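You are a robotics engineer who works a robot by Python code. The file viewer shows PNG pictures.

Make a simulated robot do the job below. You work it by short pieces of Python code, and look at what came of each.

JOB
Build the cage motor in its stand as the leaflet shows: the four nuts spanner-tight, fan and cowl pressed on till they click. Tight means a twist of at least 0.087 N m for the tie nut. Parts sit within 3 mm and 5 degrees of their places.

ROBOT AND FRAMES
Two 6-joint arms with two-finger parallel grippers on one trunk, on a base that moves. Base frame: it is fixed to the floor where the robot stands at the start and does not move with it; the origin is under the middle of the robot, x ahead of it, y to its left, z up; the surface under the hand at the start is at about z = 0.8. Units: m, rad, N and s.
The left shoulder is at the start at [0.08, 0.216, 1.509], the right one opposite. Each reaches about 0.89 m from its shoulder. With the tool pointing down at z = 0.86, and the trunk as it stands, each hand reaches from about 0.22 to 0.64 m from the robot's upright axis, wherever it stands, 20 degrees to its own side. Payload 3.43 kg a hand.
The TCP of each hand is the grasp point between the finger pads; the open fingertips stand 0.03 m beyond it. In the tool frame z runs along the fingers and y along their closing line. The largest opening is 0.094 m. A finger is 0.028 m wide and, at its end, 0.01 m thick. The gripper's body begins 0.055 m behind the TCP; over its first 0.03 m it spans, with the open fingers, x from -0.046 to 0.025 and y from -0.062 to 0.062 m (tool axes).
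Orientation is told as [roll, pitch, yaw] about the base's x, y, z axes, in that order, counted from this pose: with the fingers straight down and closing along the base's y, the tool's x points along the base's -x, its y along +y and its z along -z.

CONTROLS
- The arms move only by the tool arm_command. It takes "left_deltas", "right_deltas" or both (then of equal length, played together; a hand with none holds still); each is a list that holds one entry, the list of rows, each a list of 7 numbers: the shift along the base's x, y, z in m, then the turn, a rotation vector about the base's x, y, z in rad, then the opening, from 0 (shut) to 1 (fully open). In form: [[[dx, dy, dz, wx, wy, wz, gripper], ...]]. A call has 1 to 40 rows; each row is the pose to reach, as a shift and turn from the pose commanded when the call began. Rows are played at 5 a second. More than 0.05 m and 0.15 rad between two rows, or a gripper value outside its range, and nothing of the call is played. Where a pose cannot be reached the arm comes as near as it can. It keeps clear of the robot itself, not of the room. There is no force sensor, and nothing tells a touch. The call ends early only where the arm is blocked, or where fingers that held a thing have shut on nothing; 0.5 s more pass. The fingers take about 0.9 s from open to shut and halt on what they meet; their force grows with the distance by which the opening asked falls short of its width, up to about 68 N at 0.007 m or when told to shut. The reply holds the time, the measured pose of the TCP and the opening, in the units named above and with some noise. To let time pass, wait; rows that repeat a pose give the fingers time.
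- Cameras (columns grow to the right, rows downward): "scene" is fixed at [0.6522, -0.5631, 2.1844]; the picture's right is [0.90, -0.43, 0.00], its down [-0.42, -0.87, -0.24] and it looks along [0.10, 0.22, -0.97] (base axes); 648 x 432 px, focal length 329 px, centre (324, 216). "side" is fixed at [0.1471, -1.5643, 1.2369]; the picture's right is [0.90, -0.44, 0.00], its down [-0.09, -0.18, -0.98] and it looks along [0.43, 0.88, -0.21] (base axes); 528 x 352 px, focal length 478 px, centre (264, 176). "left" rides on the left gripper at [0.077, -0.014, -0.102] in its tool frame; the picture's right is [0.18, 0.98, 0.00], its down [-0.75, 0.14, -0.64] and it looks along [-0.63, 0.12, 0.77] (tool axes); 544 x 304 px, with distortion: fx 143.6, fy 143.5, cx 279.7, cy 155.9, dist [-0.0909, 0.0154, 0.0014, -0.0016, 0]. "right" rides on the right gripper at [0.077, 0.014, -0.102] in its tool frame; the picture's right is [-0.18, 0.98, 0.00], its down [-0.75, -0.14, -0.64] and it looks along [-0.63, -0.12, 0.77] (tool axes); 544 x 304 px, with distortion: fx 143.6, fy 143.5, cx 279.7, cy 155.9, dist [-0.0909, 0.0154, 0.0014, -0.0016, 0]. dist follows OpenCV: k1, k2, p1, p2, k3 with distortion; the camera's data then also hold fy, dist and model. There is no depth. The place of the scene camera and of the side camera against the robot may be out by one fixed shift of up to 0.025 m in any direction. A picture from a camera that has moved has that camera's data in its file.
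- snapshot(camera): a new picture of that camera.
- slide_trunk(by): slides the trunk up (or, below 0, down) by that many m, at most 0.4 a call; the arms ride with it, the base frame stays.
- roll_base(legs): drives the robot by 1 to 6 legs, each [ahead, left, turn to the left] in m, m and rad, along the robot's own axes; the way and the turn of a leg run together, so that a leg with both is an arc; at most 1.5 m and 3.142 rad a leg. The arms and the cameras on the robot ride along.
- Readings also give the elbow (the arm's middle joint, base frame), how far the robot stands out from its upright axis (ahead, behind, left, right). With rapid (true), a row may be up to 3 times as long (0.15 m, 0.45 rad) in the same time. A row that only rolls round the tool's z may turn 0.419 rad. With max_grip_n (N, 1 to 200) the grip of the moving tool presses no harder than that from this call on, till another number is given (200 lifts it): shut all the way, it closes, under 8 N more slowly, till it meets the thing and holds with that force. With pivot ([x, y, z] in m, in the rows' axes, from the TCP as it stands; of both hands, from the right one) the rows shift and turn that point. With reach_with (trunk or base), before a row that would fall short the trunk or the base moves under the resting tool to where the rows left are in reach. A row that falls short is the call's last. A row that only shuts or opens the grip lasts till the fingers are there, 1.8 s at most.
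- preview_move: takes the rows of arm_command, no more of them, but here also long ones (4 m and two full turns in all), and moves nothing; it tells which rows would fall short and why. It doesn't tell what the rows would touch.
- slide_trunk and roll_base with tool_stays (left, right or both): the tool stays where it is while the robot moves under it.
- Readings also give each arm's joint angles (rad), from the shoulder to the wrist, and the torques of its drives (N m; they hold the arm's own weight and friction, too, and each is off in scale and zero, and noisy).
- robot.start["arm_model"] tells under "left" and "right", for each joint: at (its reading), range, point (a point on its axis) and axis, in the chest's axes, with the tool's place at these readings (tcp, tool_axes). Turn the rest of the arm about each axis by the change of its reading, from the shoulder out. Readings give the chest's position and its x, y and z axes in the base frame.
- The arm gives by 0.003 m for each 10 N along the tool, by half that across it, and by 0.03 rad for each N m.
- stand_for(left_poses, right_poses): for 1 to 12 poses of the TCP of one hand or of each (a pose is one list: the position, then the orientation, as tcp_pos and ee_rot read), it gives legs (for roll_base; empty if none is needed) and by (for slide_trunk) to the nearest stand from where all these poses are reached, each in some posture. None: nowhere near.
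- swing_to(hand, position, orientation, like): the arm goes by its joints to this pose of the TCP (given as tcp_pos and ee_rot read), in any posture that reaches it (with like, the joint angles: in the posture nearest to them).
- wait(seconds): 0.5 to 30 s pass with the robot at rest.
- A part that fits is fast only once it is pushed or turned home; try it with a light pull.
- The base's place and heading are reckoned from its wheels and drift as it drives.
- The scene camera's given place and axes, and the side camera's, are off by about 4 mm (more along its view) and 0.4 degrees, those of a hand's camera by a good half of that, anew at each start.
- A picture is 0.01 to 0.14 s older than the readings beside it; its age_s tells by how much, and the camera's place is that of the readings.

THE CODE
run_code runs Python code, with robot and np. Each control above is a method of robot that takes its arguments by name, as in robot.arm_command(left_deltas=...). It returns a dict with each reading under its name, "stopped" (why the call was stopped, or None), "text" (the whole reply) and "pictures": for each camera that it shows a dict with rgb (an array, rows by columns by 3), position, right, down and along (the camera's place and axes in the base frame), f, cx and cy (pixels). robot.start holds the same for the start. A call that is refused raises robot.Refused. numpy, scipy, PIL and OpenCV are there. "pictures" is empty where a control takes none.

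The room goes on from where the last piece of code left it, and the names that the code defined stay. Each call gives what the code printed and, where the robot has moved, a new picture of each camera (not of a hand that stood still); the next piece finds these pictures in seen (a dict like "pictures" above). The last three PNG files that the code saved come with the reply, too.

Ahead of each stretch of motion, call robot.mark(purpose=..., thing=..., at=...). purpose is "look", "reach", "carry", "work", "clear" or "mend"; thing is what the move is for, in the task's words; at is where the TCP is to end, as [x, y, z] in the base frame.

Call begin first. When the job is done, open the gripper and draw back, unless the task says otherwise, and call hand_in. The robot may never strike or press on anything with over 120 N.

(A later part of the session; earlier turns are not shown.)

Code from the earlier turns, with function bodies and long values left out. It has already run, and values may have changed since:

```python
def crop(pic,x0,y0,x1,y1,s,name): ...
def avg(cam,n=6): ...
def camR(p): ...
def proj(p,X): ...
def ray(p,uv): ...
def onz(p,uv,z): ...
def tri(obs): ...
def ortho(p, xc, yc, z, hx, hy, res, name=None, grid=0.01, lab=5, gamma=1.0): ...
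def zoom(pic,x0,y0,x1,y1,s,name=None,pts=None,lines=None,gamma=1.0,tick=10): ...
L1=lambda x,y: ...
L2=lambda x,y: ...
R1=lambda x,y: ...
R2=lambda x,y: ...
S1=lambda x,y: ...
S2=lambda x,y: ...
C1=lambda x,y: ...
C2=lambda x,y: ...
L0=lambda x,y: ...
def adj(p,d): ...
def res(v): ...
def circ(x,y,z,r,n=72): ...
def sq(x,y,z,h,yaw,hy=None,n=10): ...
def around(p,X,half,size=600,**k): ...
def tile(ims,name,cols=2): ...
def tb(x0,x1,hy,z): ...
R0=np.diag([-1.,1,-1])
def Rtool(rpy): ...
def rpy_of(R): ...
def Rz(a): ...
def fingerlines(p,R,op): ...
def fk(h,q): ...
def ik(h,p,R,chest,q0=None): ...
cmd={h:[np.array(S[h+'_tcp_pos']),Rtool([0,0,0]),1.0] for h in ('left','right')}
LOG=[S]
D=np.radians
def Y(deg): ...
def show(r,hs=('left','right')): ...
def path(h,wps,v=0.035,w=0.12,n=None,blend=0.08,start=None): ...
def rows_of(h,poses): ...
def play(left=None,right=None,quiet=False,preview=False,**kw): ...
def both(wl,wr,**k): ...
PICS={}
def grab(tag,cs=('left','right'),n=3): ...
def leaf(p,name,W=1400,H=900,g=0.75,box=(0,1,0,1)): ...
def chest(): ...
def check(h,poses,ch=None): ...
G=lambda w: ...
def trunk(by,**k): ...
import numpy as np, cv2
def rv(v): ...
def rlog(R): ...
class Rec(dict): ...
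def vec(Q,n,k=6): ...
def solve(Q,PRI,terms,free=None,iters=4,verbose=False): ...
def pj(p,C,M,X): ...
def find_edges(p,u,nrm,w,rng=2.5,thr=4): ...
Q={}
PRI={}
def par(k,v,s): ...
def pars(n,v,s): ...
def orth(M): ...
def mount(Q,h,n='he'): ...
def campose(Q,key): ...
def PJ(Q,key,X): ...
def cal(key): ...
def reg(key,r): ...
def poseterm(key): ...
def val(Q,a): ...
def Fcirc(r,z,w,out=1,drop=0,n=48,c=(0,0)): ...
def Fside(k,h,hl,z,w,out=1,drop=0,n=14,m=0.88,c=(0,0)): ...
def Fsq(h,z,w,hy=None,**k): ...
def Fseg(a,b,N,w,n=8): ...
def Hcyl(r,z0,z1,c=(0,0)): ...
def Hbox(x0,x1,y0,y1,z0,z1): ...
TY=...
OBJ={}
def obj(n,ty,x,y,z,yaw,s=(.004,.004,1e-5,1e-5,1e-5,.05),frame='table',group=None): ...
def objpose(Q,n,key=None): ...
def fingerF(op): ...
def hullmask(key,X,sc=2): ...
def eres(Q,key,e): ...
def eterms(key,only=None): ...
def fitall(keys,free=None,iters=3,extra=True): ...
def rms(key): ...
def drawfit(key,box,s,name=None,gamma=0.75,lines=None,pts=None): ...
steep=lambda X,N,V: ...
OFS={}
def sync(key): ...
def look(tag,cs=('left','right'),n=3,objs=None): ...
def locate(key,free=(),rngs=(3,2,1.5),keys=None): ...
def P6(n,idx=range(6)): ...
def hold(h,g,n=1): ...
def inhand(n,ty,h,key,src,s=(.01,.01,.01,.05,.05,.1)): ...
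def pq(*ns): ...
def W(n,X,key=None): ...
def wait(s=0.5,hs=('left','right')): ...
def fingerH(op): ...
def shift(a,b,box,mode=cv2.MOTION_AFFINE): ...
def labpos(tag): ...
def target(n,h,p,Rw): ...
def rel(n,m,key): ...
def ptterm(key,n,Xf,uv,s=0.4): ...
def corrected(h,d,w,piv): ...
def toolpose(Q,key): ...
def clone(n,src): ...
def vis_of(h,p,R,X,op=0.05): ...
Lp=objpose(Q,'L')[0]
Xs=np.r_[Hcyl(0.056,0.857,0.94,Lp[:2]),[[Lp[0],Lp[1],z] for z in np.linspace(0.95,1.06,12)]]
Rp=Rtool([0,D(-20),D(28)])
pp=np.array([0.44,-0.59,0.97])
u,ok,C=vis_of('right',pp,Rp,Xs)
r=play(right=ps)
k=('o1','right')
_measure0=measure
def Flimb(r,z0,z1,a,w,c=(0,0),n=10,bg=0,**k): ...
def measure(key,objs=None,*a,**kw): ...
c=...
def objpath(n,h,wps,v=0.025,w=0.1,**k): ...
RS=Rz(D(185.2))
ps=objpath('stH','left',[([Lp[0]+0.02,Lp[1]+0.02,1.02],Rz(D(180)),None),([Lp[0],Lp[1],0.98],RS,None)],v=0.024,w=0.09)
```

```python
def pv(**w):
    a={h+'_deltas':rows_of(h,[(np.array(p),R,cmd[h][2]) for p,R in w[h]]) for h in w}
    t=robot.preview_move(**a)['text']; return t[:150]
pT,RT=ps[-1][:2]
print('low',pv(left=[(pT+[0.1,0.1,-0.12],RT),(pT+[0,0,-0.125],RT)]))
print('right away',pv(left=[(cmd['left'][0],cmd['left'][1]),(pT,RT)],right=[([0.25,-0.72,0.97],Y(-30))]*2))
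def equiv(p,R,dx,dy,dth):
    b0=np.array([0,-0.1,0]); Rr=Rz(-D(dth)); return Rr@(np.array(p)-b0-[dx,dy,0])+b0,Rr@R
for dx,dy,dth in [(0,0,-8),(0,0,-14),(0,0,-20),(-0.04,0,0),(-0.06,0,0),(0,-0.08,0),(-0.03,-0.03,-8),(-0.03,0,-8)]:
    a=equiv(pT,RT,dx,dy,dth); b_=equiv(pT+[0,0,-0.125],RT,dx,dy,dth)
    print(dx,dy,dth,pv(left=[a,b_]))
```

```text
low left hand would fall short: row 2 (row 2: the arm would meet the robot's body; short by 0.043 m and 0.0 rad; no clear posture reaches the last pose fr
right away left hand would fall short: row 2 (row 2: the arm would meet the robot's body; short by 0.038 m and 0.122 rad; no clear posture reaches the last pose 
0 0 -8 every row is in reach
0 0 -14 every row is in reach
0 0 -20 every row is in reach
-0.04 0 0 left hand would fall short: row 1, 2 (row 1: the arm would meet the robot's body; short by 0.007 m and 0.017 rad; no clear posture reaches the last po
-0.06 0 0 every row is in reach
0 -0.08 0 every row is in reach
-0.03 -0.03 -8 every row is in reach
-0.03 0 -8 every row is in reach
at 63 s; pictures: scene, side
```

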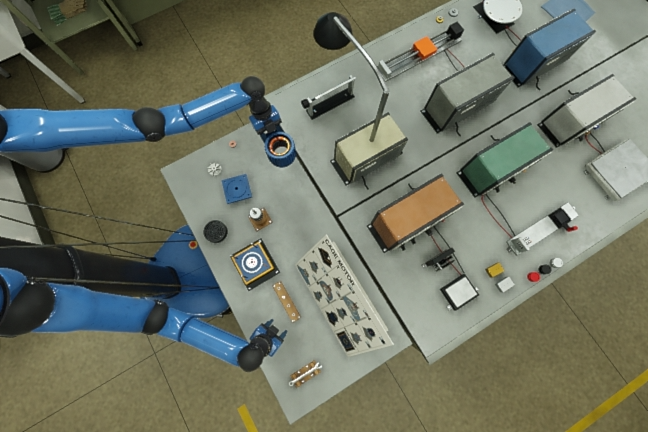

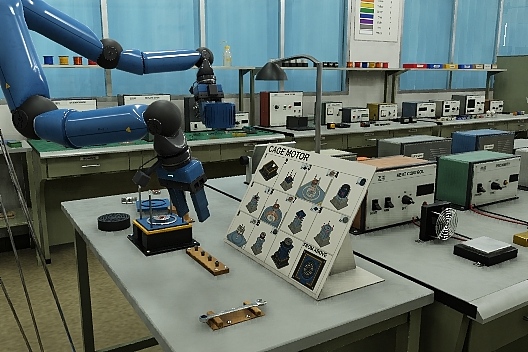

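```python
robot.mark(purpose='carry',thing='stator',at=[0.377,-0.318,0.894])
r=robot.roll_base(legs=[[0,0,float(D(-10))]],tool_stays='right')
b0=np.array([0,-0.1,0]); cmd['left'][0]=Rz(D(-10))@(cmd['left'][0]-b0)+b0; cmd['left'][1]=Rz(D(-10))@cmd['left'][1]
r['cmd']={h:[cmd[h][0].copy(),cmd[h][1].copy(),cmd[h][2]] for h in cmd}; LOG.append(r); show(r); print(r['robot x, y, heading'],r['chest axes'])
look('o2',('left','right','side','scene'),3); labpos('o2')
for c in ('scene','side'): print(PICS['o1',c]['position'],PICS['o2',c]['position'],PICS['o1',c]['right'],PICS['o2',c]['right'])
for h in cmd:
    k=('o2',h); PICS[k]['skip']=['stH']
    for i in range(6): PRI['To2'+h+str(i)]=(0,(.003,.003,.0007,.0015,.0015,.006)[i])
    locate(k); sync(k); print(vec(Q,'To2'+h))
```

```text
left t=64.8 pos [0.7309, -0.1002, 1.1146] cmd [ 0.7277 -0.1018  1.117 ] rot [-0.001, -0.313, -1.661] open 0.048 
   q [-0.042, 0.927, 0.0, 0.735, 0.311, -1.618, -1.421] tau [1.34, 35.63, 0.12, 13.06, 2.59, 0.59, 0.07]
right t=64.8 pos [0.4412, -0.5902, 0.9742] cmd [ 0.44 -0.59  0.97] rot [0.003, -0.35, 0.487] open 0.0523 
   q [0.55, 0.258, 0.0, 1.431, 0.328, -1.564, -1.194] tau [-0.14, 14.52, 0.58, 9.53, 0.43, -0.04, -0.01]
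chest [0.0044, -0.1, 1.5091] [-0.839, 0.001]
[0.0017, -0.0951, -0.18] [[0.9843, -0.1766, -0.0031], [0.1766, 0.9843, -0.0006], [0.0031, 0.0, 1.0]]
o2 label edges [-0.15, -0.6, 1.3, -1.36]
[ 0.6522 -0.5632  2.1844] [ 0.6522 -0.5631  2.1844] [ 0.9016 -0.4327  0.    ] [ 0.9016 -0.4327  0.    ]
[ 0.1471 -1.5643  1.2369] [ 0.1471 -1.5643  1.2369] [ 0.8958 -0.4444  0.    ] [ 0.8958 -0.4444  0.    ]
('o2', 'left') {'standb': (15, 0.17), 'cowl': (36, 0.14), 'nb': (1, 0.57), 'rh': (20, 0.14), 'L': (101, 0.59), 'B1': (28, 1.06), 'fing': (17, 0.21)}
('o2', 'left') tool [ 0.7308 -0.1007  1.1142] [ -0.1145 -17.9551 -95.1693] cmd-actual mm [-3.1302 -1.1559  2.8226] deg [-0.0544 -0.1045  0.2047]
[-0.0001 -0.0005 -0.0004 -0.0003  0.001  -0.0003]
('o2', 'right') {'standb': (31, 0.26), 'ts': (21, 0.38), 'cowl': (36, 0.16), 'nb': (17, 0.3), 'rh': (3, 0.1), 'L': (86, 0.46), 'B1': (48, 0.96), 'fing': (33, 0.27)}
('o2', 'right') tool [ 0.4397 -0.5908  0.9739] [  0.2117 -19.9663  27.8662] cmd-actual mm [ 0.2968  0.818  -3.934 ] deg [-0.16   -0.123   0.0615]
[-0.0015 -0.0006 -0.0003 -0.0001  0.0017 -0.0004]
at 65 s; pictures: scene, left, side
```

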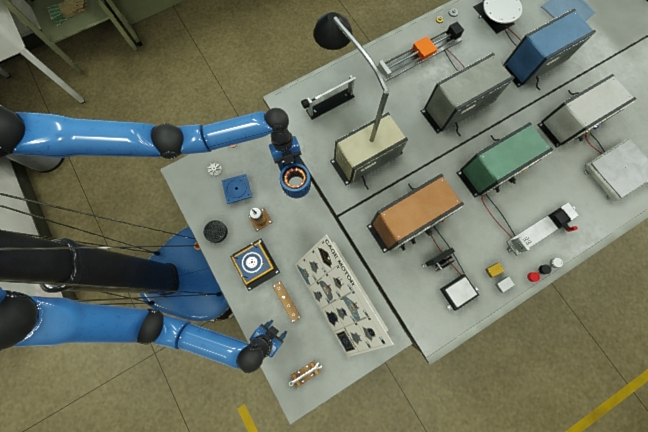

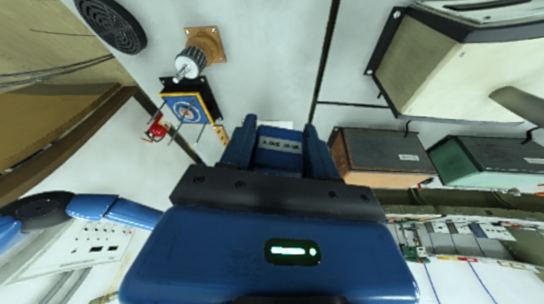

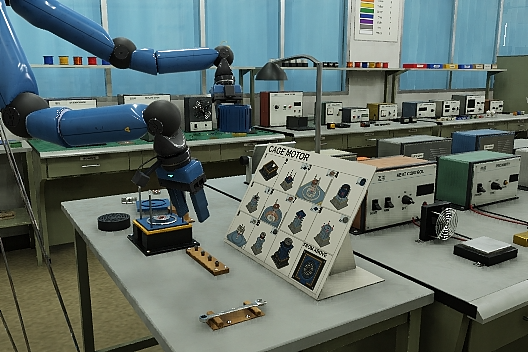

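```python
BASE=[np.array([0.003,-0.099]),D(-10.15)]
def check(h,poses,ch=None):
    q=LOG[-1][h+'_joint angles']; out=[]; Rr=Rz(-BASE[1]); b0=np.r_[BASE[0],0]; cz_=LOG[-1]['chest position'][2] if ch is None else ch
    for p,R,g in poses:
        q,e,mg=ik(h,Rr@(np.array(p)-b0),Rr@R,np.array([0,0,cz_]),q); out.append((e,mg,q[3]))
    o=np.array(out); print(h,'rows',len(o),'max err',o[:,0].max(),'min margin',o[:,1].min(),'at',o[:,1].argmin(),'min elbow',o[:,2].min().round(2),'last q',q)
    return o[:,0].max()<1e-3 and o[:,1].min()>0
OFS['left']=np.array([-0.002,-0.001,0.002])
ps=objpath('stH','left',[([Lp[0]+0.03,Lp[1]+0.02,1.03],Rz(D(177)),None),([Lp[0],Lp[1],0.985],RS,None)],v=0.024,w=0.09)
check('left',ps); t_=play(left=ps,preview=True)
assert 'every row' in t_['text']
r=play(left=ps)
look('s1',('left','right','side','scene'),3); labpos('s1')
```

```text
left rows 23 max err 0.0 min margin 0.206 at 18 min elbow 0.83 last q [-0.9525  0.3278  0.      1.4908 -0.2622 -1.7158  1.1691]
every row is in reach
left t=70.3 pos [0.3773, -0.3187, 1.0223] cmd [ 0.3755 -0.3195  1.023 ] rot [-0.005, -0.275, 0.083] open 0.048 
   q [-0.942, 0.321, 0.0, 1.506, -0.257, -1.714, 1.152] tau [0.83, 24.3, -0.81, 14.01, -2.67, 1.22, 0.01]
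chest [0.0035, -0.1009, 1.5072] [-0.839, 0.001]
s1 label edges [-0.16, -0.59, 1.42, -1.41]
at 70 s; pictures: scene, left, side
```

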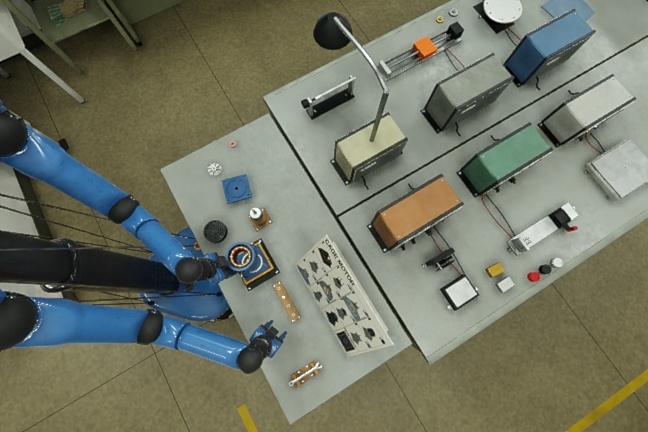

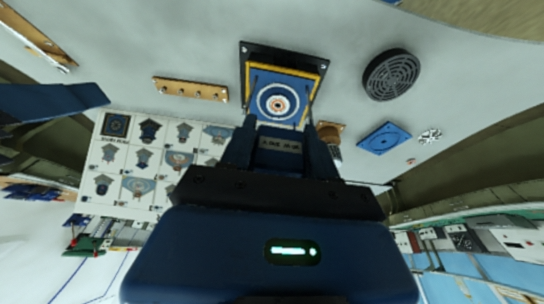

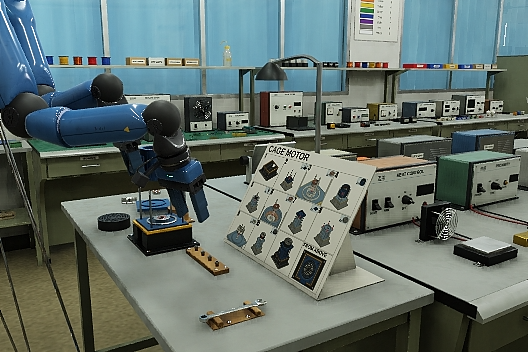

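```python
for i in range(6): PRI['stH'+str(i)]=(Q['stH'+str(i)],(.0015,.001,.001,.005,.015,1e-4)[i])
def stfit(tag):
    PICS[tag,'left']['skip']=['stH','B1',('L',2)]; PICS[tag,'right']['skip']=['B1',('L',2),('L',3)]; PICS[tag,'scene']['skip']=['B1','L','stand','standb']
    locate(None,P6('stH'),keys=[(tag,'left'),(tag,'right'),(tag,'scene')],rngs=(2.5,1.5)); pq('stH'); sync((tag,'left'))
    a,Ra=objpose(Q,'stH',(tag,'left')); d=a-objpose(Q,'L')[0]; w=rlog(Ra@RS.T); print('d mm',d*1000,'rot deg',np.degrees(w)); return d,w
d,w=stfit('s1')
drawfit(('s1','right'),(350,70,544,260),6,'a.png'); drawfit(('s1','scene'),(215,230,285,295),12,'b.png'); drawfit(('s1','left'),(220,30,350,150),8,'c.png')
```

```text
('s1', 'left') {'stand': (7, 0.59), 'standb': (31, 0.15), 'ts': (48, 0.25), 'cowl': (48, 0.19), 'nb': (15, 0.15), 'rh': (10, 0.51), 'b2': (17, 1.0), 'L': (120, 0.27), 'fing': (2, 0.16)}
('s1', 'right') {'standb': (31, 0.32), 'ts': (20, 0.53), 'cowl': (35, 0.13), 'nb': (17, 0.44), 'rh': (4, 0.08), 'stH': (24, 0.35), 'L': (73, 0.39), 'fing': (33, 0.28)}
('s1', 'scene') {'ts': (41, 0.14), 'cowl': (48, 0.14), 'nb': (24, 0.16), 'rh': (24, 0.08), 'b2': (21, 0.63), 'stH': (109, 0.23)}

 stH [ 0.0533  0.0012 -0.0551  0.0014  0.2874  3.1414] yaw 179.99 +- [0.0005 0.0004 0.0003 0.0043 0.0066 0.0001] 
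('s1', 'left') tool [ 0.3773 -0.3179  1.0216] [ -0.3008 -15.7145   4.6928] cmd-actual mm [-1.7981 -1.5591  1.3783] deg [ 0.2673 -0.1339  0.598 ]
d mm [ -1.1493   0.8435 132.2503] rot deg [-0.2713  0.732  -0.593 ]
at 70 s; pictures: a.png, b.png, c.png
```

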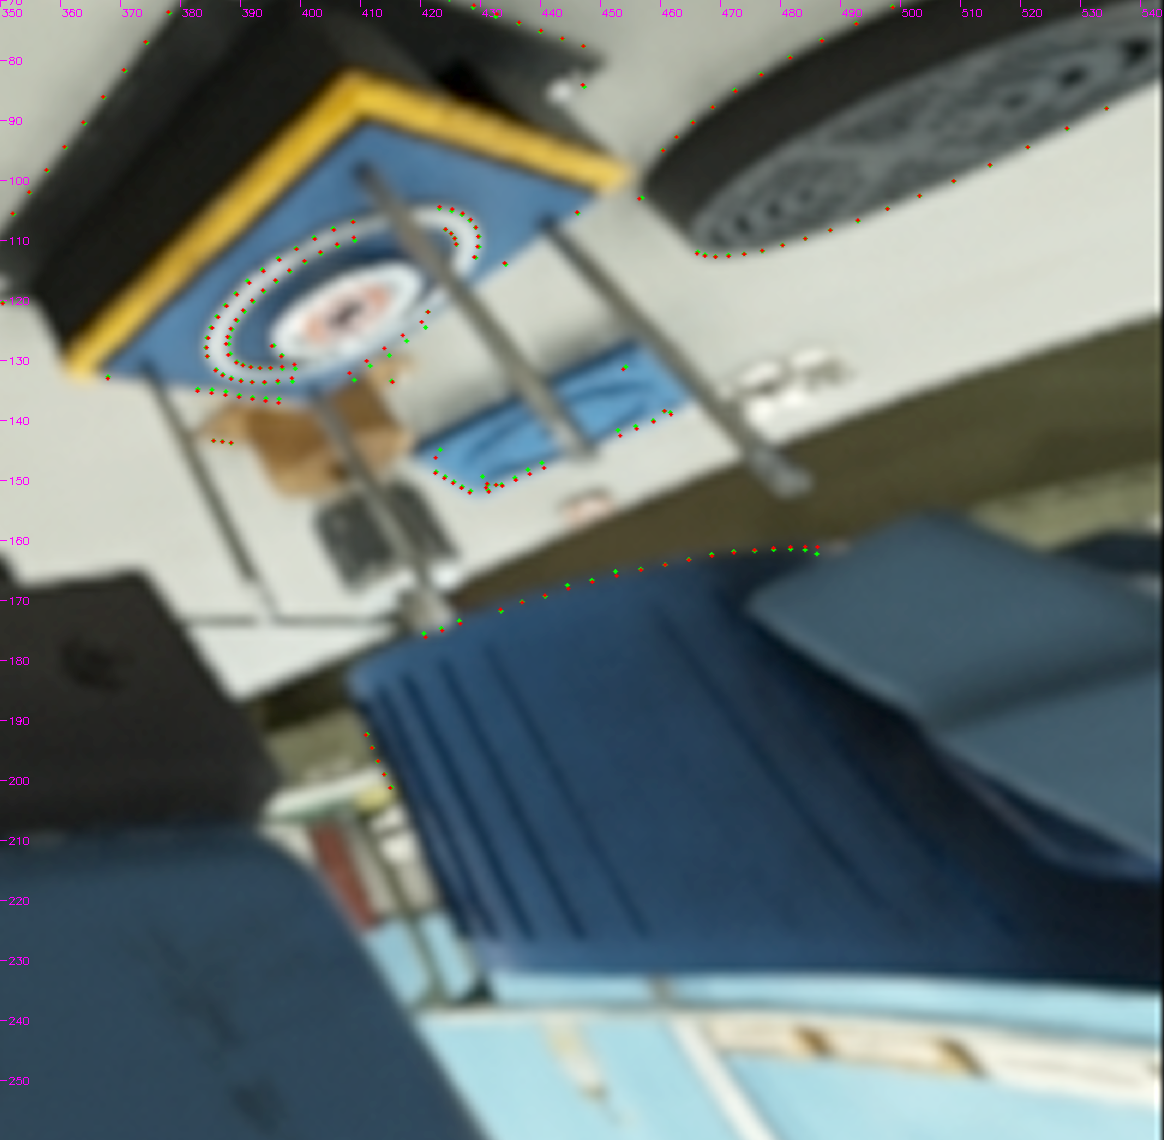

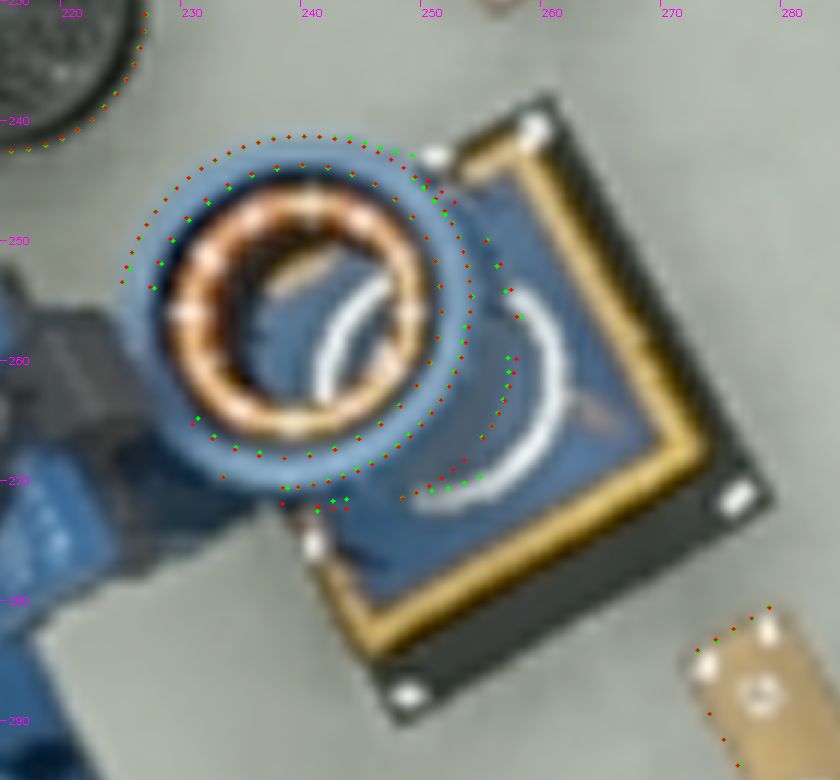

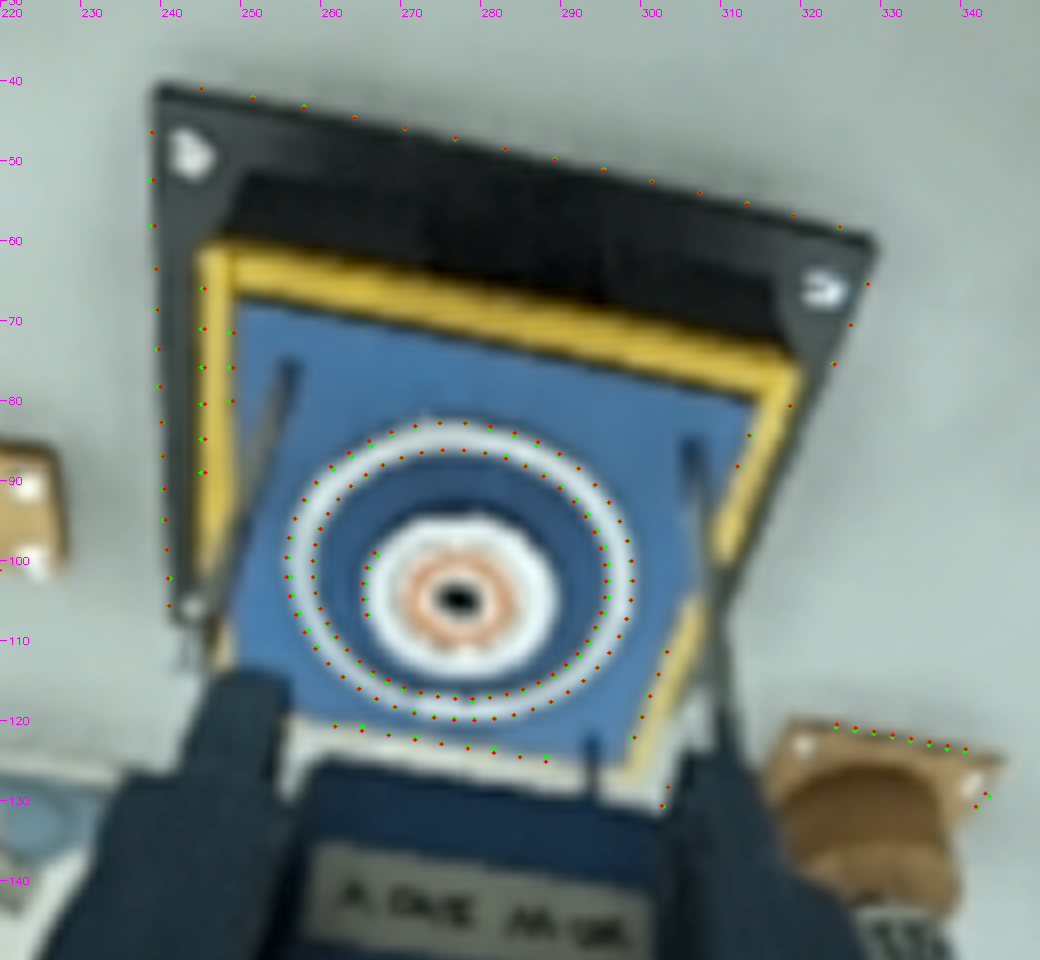

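```python
piv=objpose(Q,'stH',('s1','left'))[0]
p,R=corrected('left',d-[0,0,0.0185],w*0.8,piv)
ps=path('left',[(p+[0,0,0.09],R,None),(p,None,None)],v=0.016)
check('left',ps); t_=play(left=ps,preview=True)
assert 'every row' in t_['text']
r=play(left=ps)
look('s2',('left','right','side','scene'),3); labpos('s2'); d,w=stfit('s2')
drawfit(('s2','right'),(350,50,520,200),8,'a.png',gamma=.6); drawfit(('s2','side'),(125,185,200,245),14,'b.png') if False else zoom(cal(('s2','side')),125,185,200,245,14,'b.png',gamma=.6,lines=[W('stH',circ(0,0,z,0.0502),('s2','left')) for z in (0,0.0775)]); drawfit(('s2','left'),(190,70,380,190),7,'c.png',gamma=.6)
```

```text
left rows 10 max err 0.0 min margin 0.3 at 0 min elbow 1.1 last q [-0.9572  0.3525  0.      1.0975 -0.2776 -1.3627  1.2791]
every row is in reach
left t=72.7 pos [0.3778, -0.3187, 0.9072] cmd [ 0.3763 -0.321   0.9085] rot [0.003, -0.277, 0.091] open 0.048 
   q [-0.946, 0.347, 0.0, 1.103, -0.269, -1.358, 1.258] tau [0.49, 24.83, -0.36, 13.61, -2.91, 1.08, 0.08]
chest [0.0035, -0.1009, 1.5072] [-0.839, 0.001]
s2 label edges [1.7, -2.46, -0.05]
('s2', 'left') {'stand': (4, 0.24), 'standb': (22, 0.14), 'ts': (45, 0.28), 'cowl': (48, 0.23), 'nb': (15, 0.32), 'rh': (7, 0.7), 'L': (2, 0.7)}
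('s2', 'right') {'standb': (31, 0.37), 'cowl': (24, 0.18), 'nb': (16, 0.34), 'stH': (120, 0.37), 'L': (1, 0.71), 'fing': (33, 0.28)}
('s2', 'scene') {'ts': (41, 0.16), 'cowl': (48, 0.14), 'nb': (23, 0.13), 'rh': (24, 0.11), 'b2': (19, 0.59), 'stH': (69, 0.16)}

 stH [ 0.0521  0.0002 -0.0538 -0.004   0.3077  3.1414] yaw 179.99 +- [0.0003 0.0004 0.0003 0.0026 0.0034 0.0001] 
('s2', 'left') tool [ 0.3775 -0.3188  0.9061] [  0.0769 -15.9401   5.1352] cmd-actual mm [-1.2017 -2.1987  2.4082] deg [ 0.1021 -0.527   0.5266]
d mm [-2.3199 -0.3377 17.9472] rot deg [-0.3033  1.6698 -0.0879]
at 73 s; pictures: scene, left, side, a.png, b.png, c.png
```

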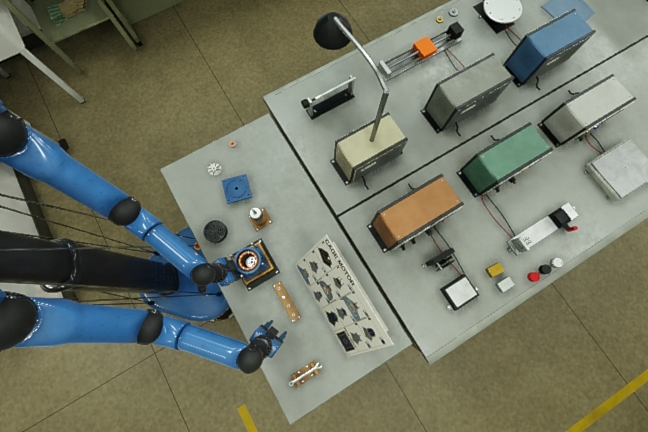

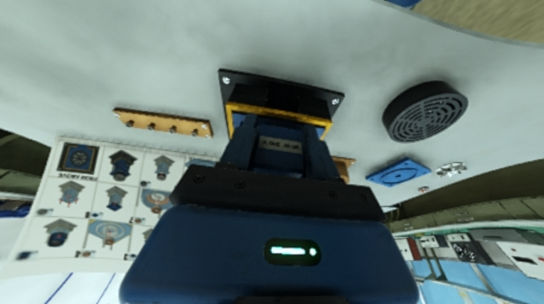

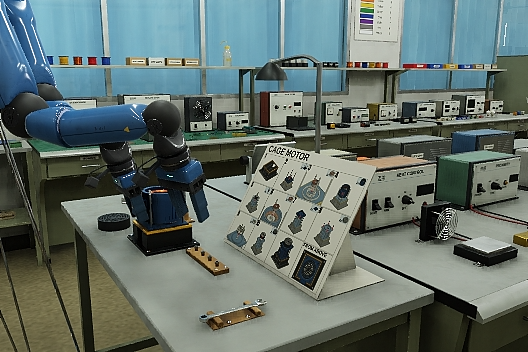

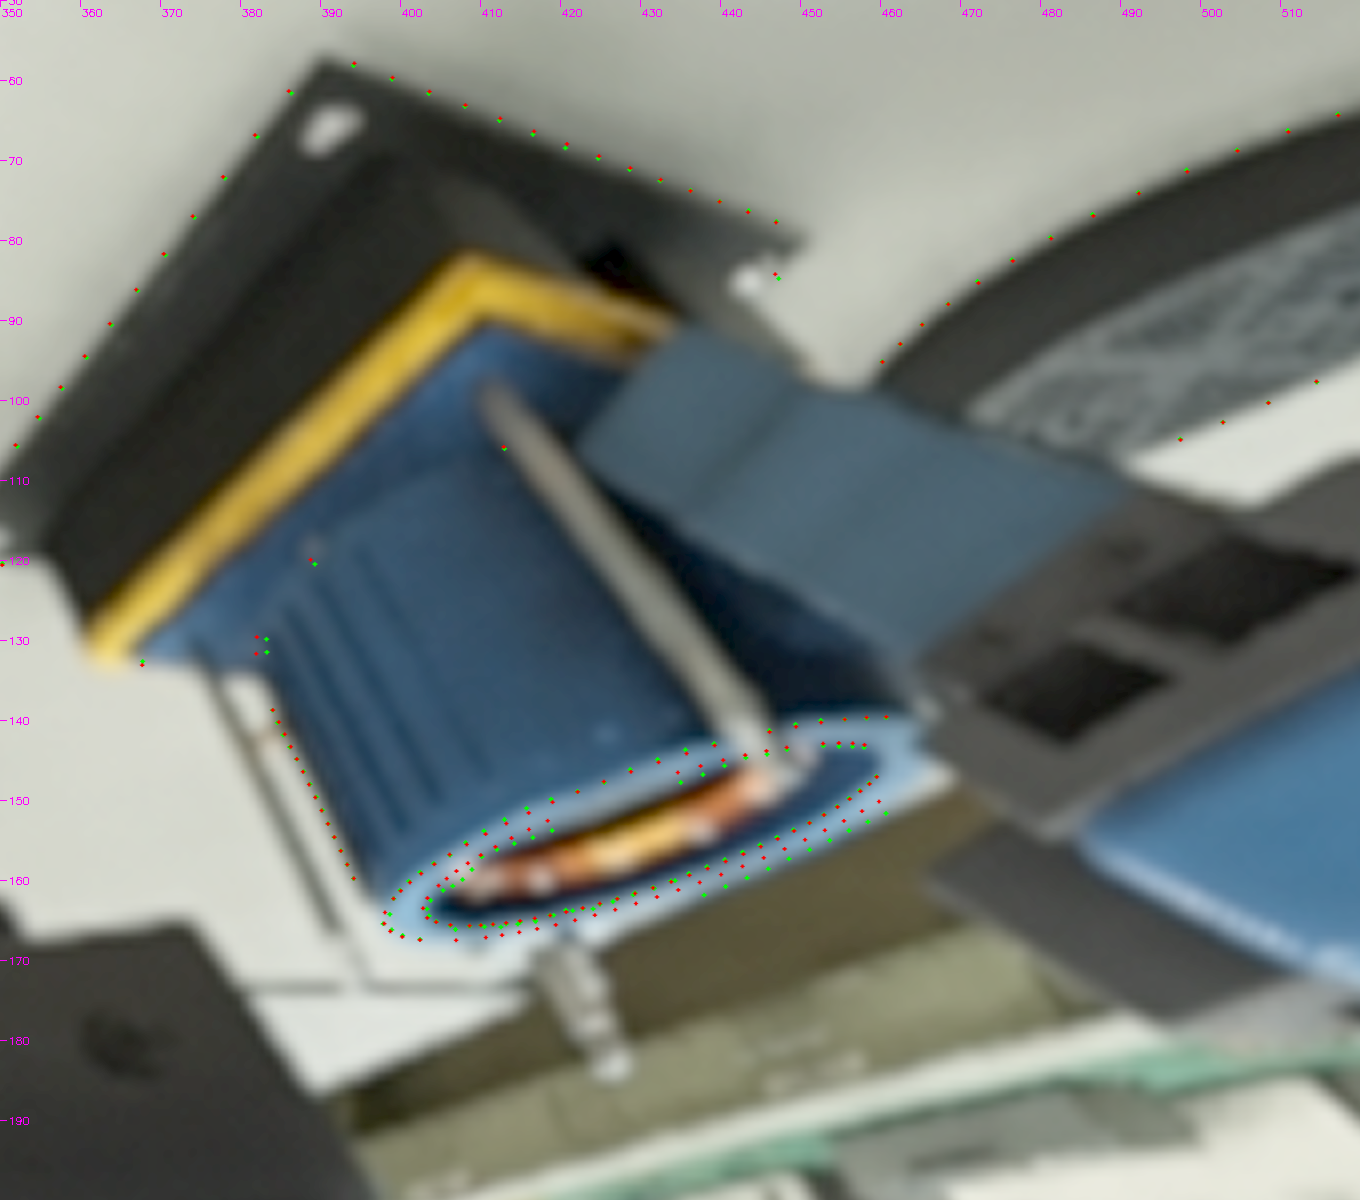

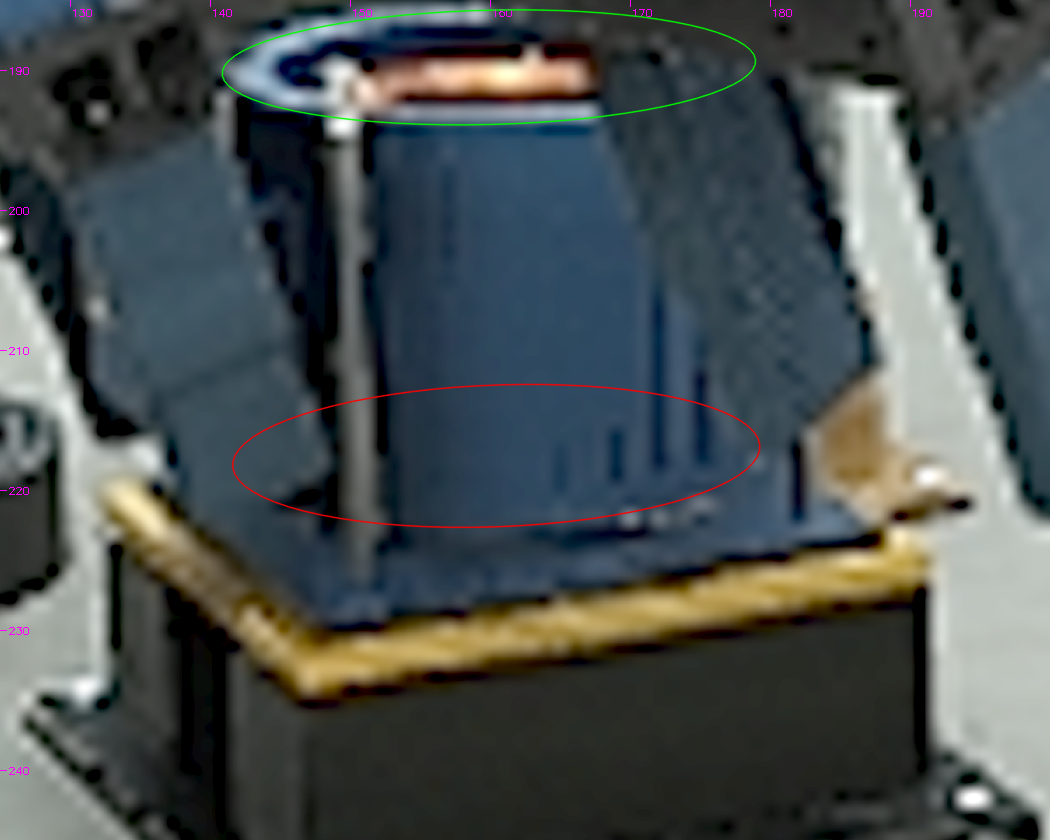

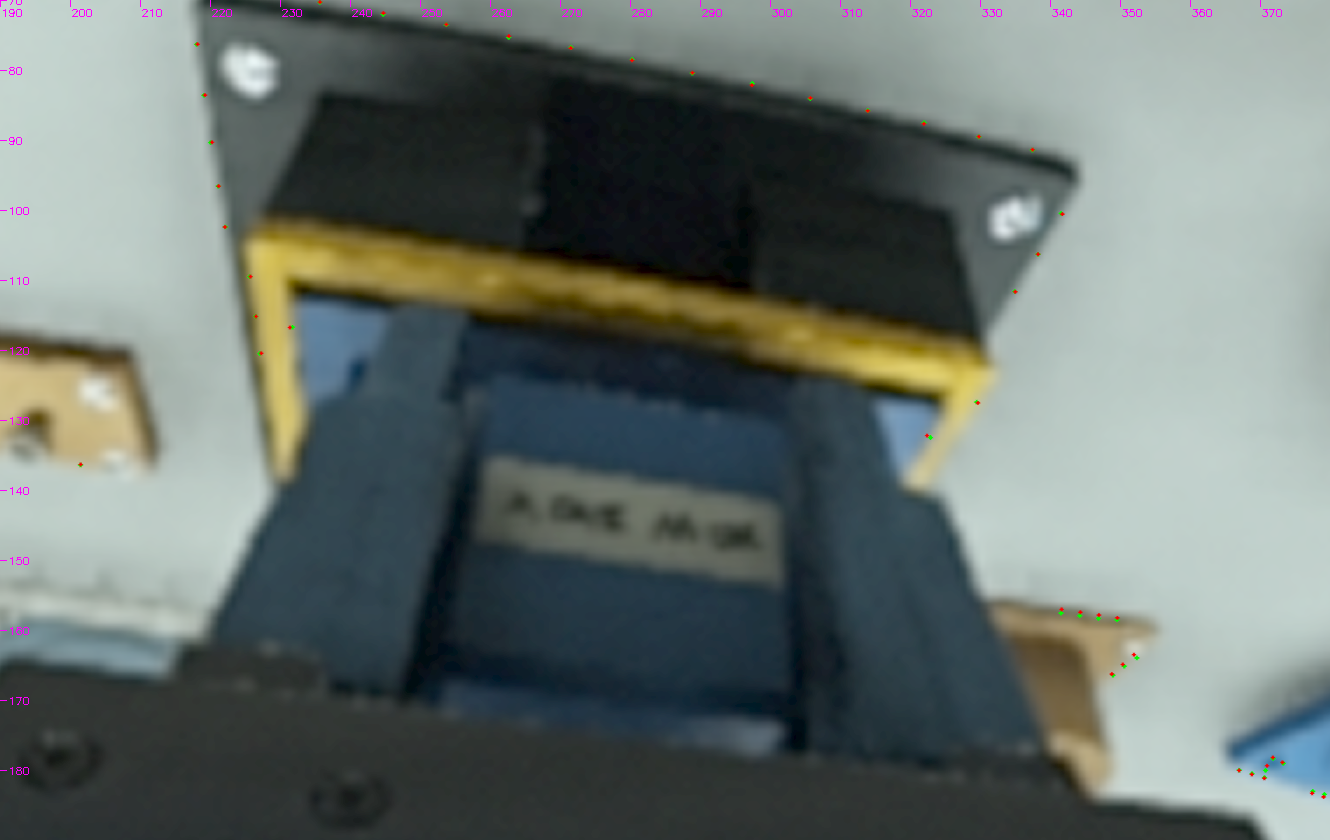

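```python
piv=objpose(Q,'stH',('s2','left'))[0]
p,R=corrected('left',np.array([-0.0018,-0.0001,d[2]-0.0055]),w*0.8,piv)
ps=path('left',[(p+[0,0,0.0105],R,None)],n=2)+[(p+[0,0,z],R,0.0) for z in (0.008,0.005,0.002,0)]
r=play(left=ps)
look('s3',('left','right','side','scene'),3); d,w=stfit('s3')
drawfit(('s3','right'),(350,50,520,200),8,'a.png',gamma=.6); zoom(cal(('s3','side')),125,185,200,245,14,'b.png',gamma=.6,lines=[W('L',circ(0,0,z+0.0073,0.0502)) for z in (0,0.0775)])
```

```text
left t=74.1 pos [0.3786, -0.3189, 0.897] cmd [ 0.3773 -0.3211  0.8946] rot [0.005, -0.316, 0.102] open 0.048 
   q [-0.96, 0.361, 0.0, 1.04, -0.312, -1.311, 1.307] tau [0.64, 23.11, -0.69, 11.01, -2.35, 1.39, -0.03]
chest [0.0017, -0.0998, 1.5075] [-0.839, 0.001]
('s3', 'left') {'stand': (4, 0.18), 'standb': (22, 0.11), 'ts': (40, 0.35), 'cowl': (48, 0.27), 'nb': (16, 0.27), 'rh': (5, 0.68), 'L': (1, 0.72)}
('s3', 'right') {'standb': (31, 0.49), 'cowl': (17, 0.19), 'nb': (16, 0.21), 'stH': (119, 0.33), 'L': (1, 1.32), 'fing': (33, 0.26)}
('s3', 'scene') {'ts': (41, 0.18), 'cowl': (48, 0.14), 'nb': (23, 0.17), 'rh': (24, 0.07), 'b2': (21, 0.58), 'stH': (70, 0.24)}

 stH [ 0.0513 -0.0001 -0.0538 -0.0031  0.3131  3.1414] yaw 179.99 +- [0.0003 0.0004 0.0003 0.0026 0.0035 0.0001] 
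('s3', 'left') tool [ 0.3778 -0.3187  0.896 ] [  0.2426 -18.1513   5.7454] cmd-actual mm [-0.5255 -2.3965 -1.4836] deg [-0.0292  0.3223 -0.0613]
d mm [-1.4727  0.2859 10.1143] rot deg [ 0.0756 -0.2081  0.5787]
at 74 s; pictures: scene, left, side, a.png, b.png
```

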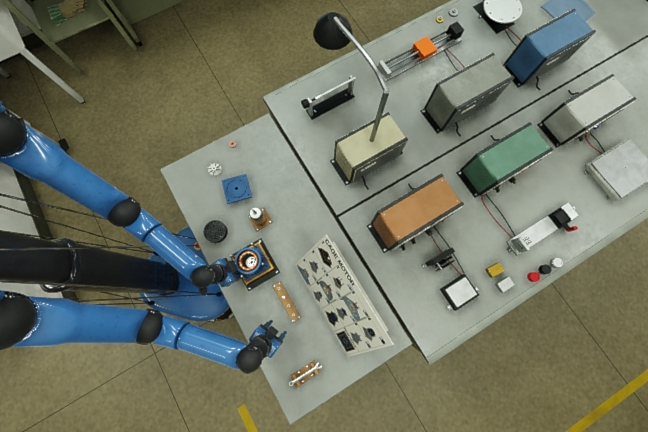

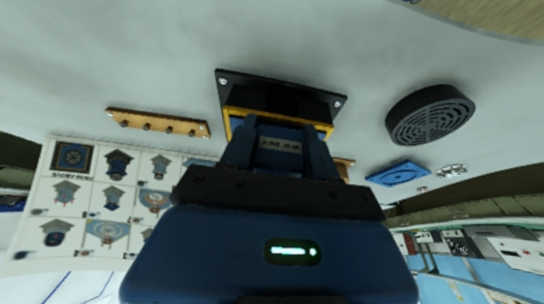

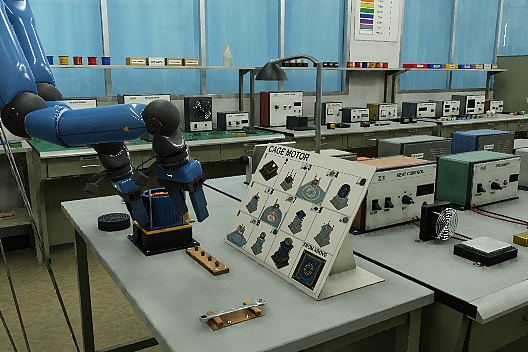

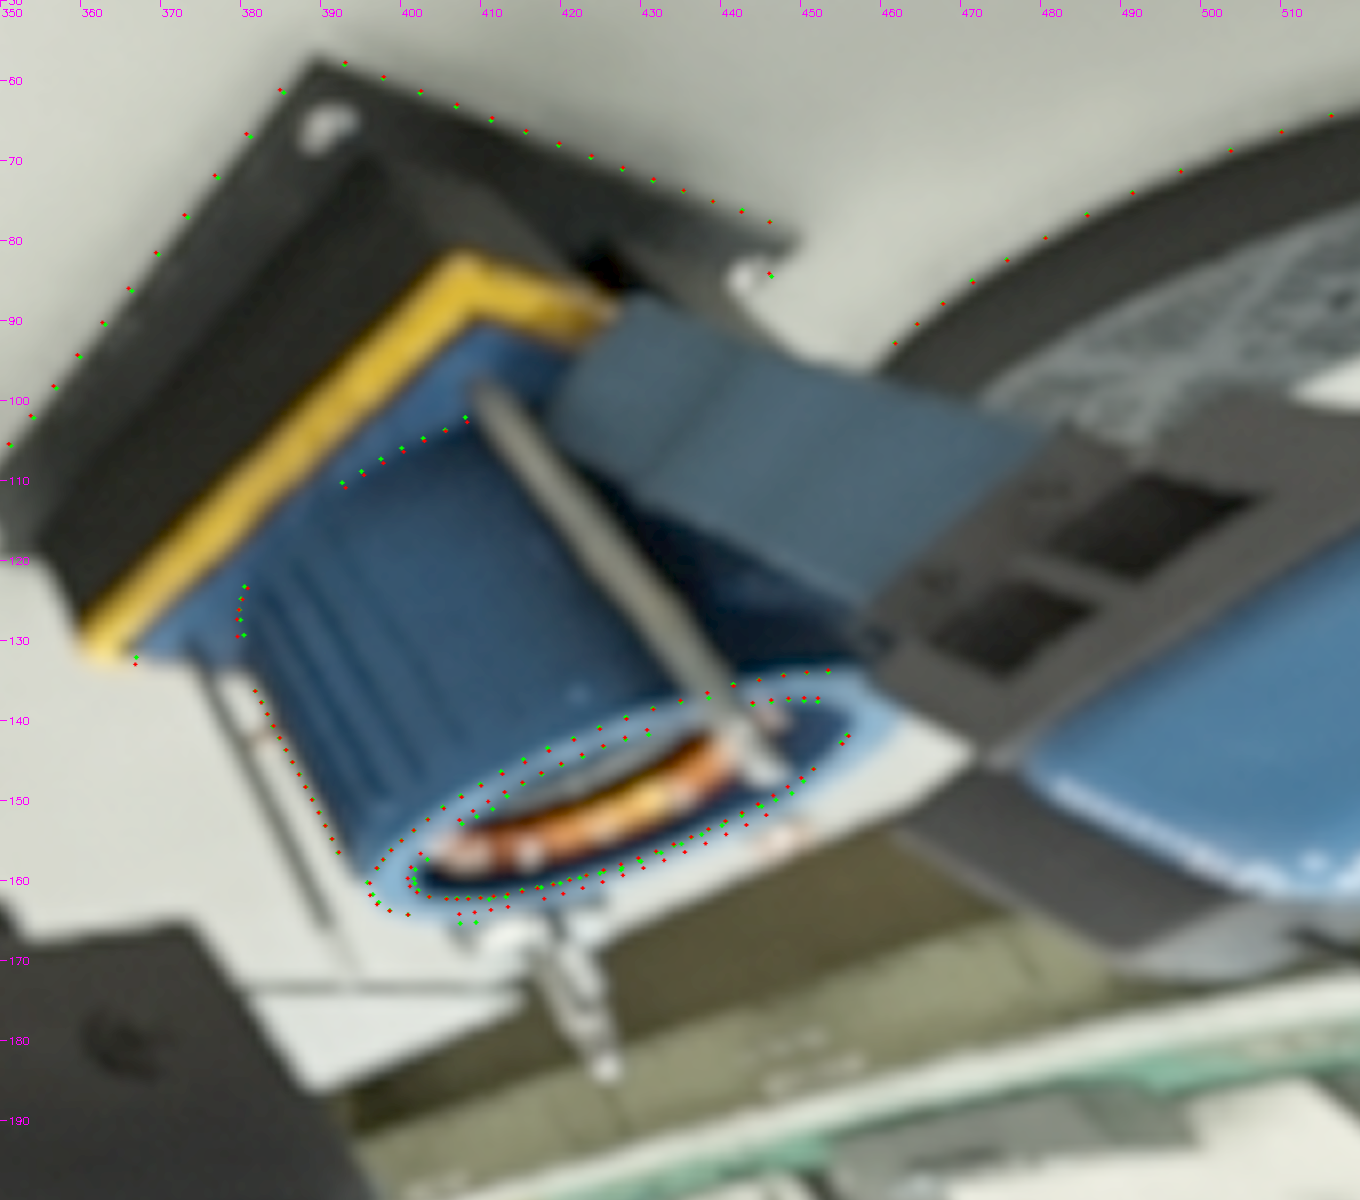

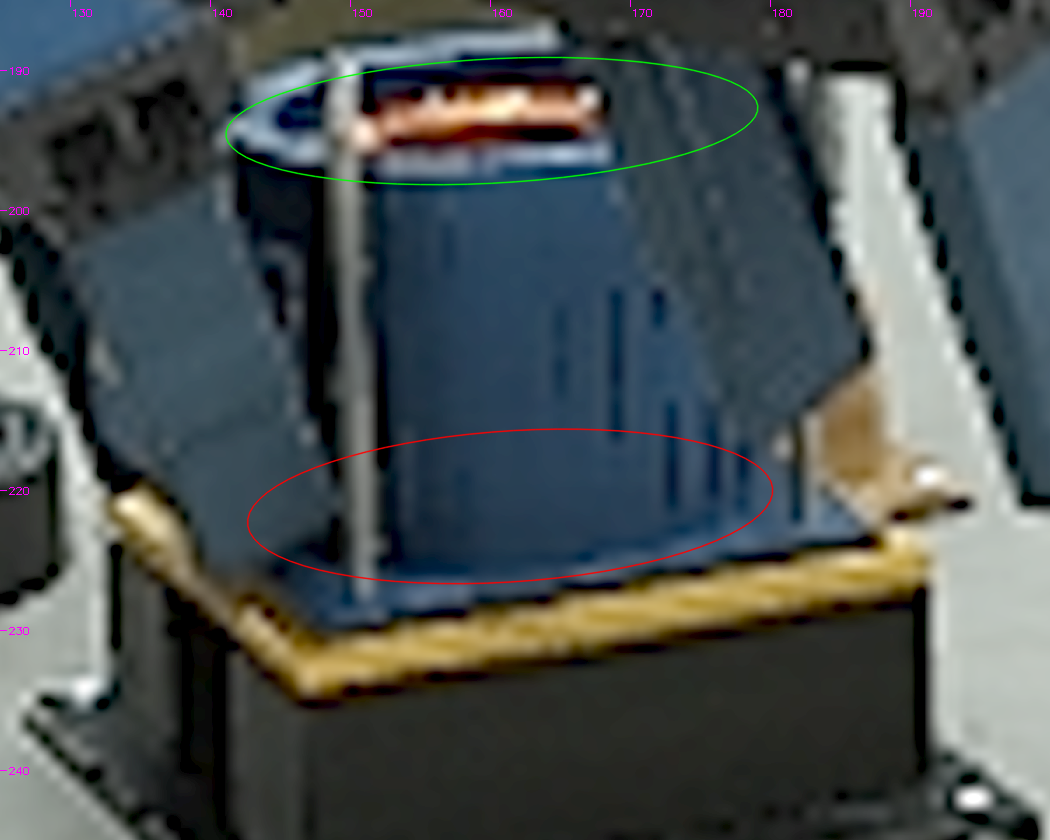

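```python
c=cmd['left'][0]; R=cmd['left'][1]
r=play(left=[(c+[0.001,0,-0.0005],R,0.),(c+[0.0017,0,-0.002],R,0.),(c+[0.0015,0,-0.004],R,0.)])
look('s4',('left','right','side','scene'),3); d,w=stfit('s4')
drawfit(('s4','right'),(350,50,520,200),8,'a.png',gamma=.6); zoom(cal(('s4','side')),125,185,200,245,14,'b.png',gamma=.6,lines=[W('L',circ(0,0,z+0.0073,0.0502)) for z in (0,0.0775)])
```

```text
left t=74.9 pos [0.3789, -0.3193, 0.8969] cmd [ 0.3788 -0.3211  0.8906] rot [0.002, -0.319, 0.104] open 0.048 
   q [-0.958, 0.363, 0.0, 1.035, -0.312, -1.307, 1.307] tau [0.54, 19.66, -0.28, 8.38, -2.04, 1.67, -0.07]
chest [-0.0009, -0.0988, 1.5081] [-0.839, 0.001]
('s4', 'left') {'stand': (4, 0.08), 'standb': (22, 0.13), 'ts': (40, 0.33), 'cowl': (48, 0.3), 'nb': (15, 0.28), 'rh': (6, 0.64), 'L': (1, 0.24)}
('s4', 'right') {'standb': (31, 0.33), 'cowl': (17, 0.25), 'nb': (16, 0.27), 'stH': (114, 0.33), 'L': (1, 0.99), 'fing': (33, 0.25)}
('s4', 'scene') {'ts': (41, 0.18), 'cowl': (48, 0.14), 'nb': (23, 0.17), 'rh': (24, 0.09), 'b2': (21, 0.56), 'stH': (71, 0.2)}

 stH [ 0.0516 -0.0003 -0.0539 -0.0023  0.3083  3.1414] yaw 179.99 +- [0.0003 0.0004 0.0003 0.0027 0.0036 0.0001] 
('s4', 'left') tool [ 0.3781 -0.3191  0.8959] [  0.0969 -18.2784   5.8663] cmd-actual mm [ 0.6983 -2.0175 -5.3218] deg [ 0.0955  0.4626 -0.1371]
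d mm [-0.8209 -0.1789 10.1749] rot deg [ 0.0221 -0.6135  0.6616]
at 75 s; pictures: scene, side, a.png, b.png
```

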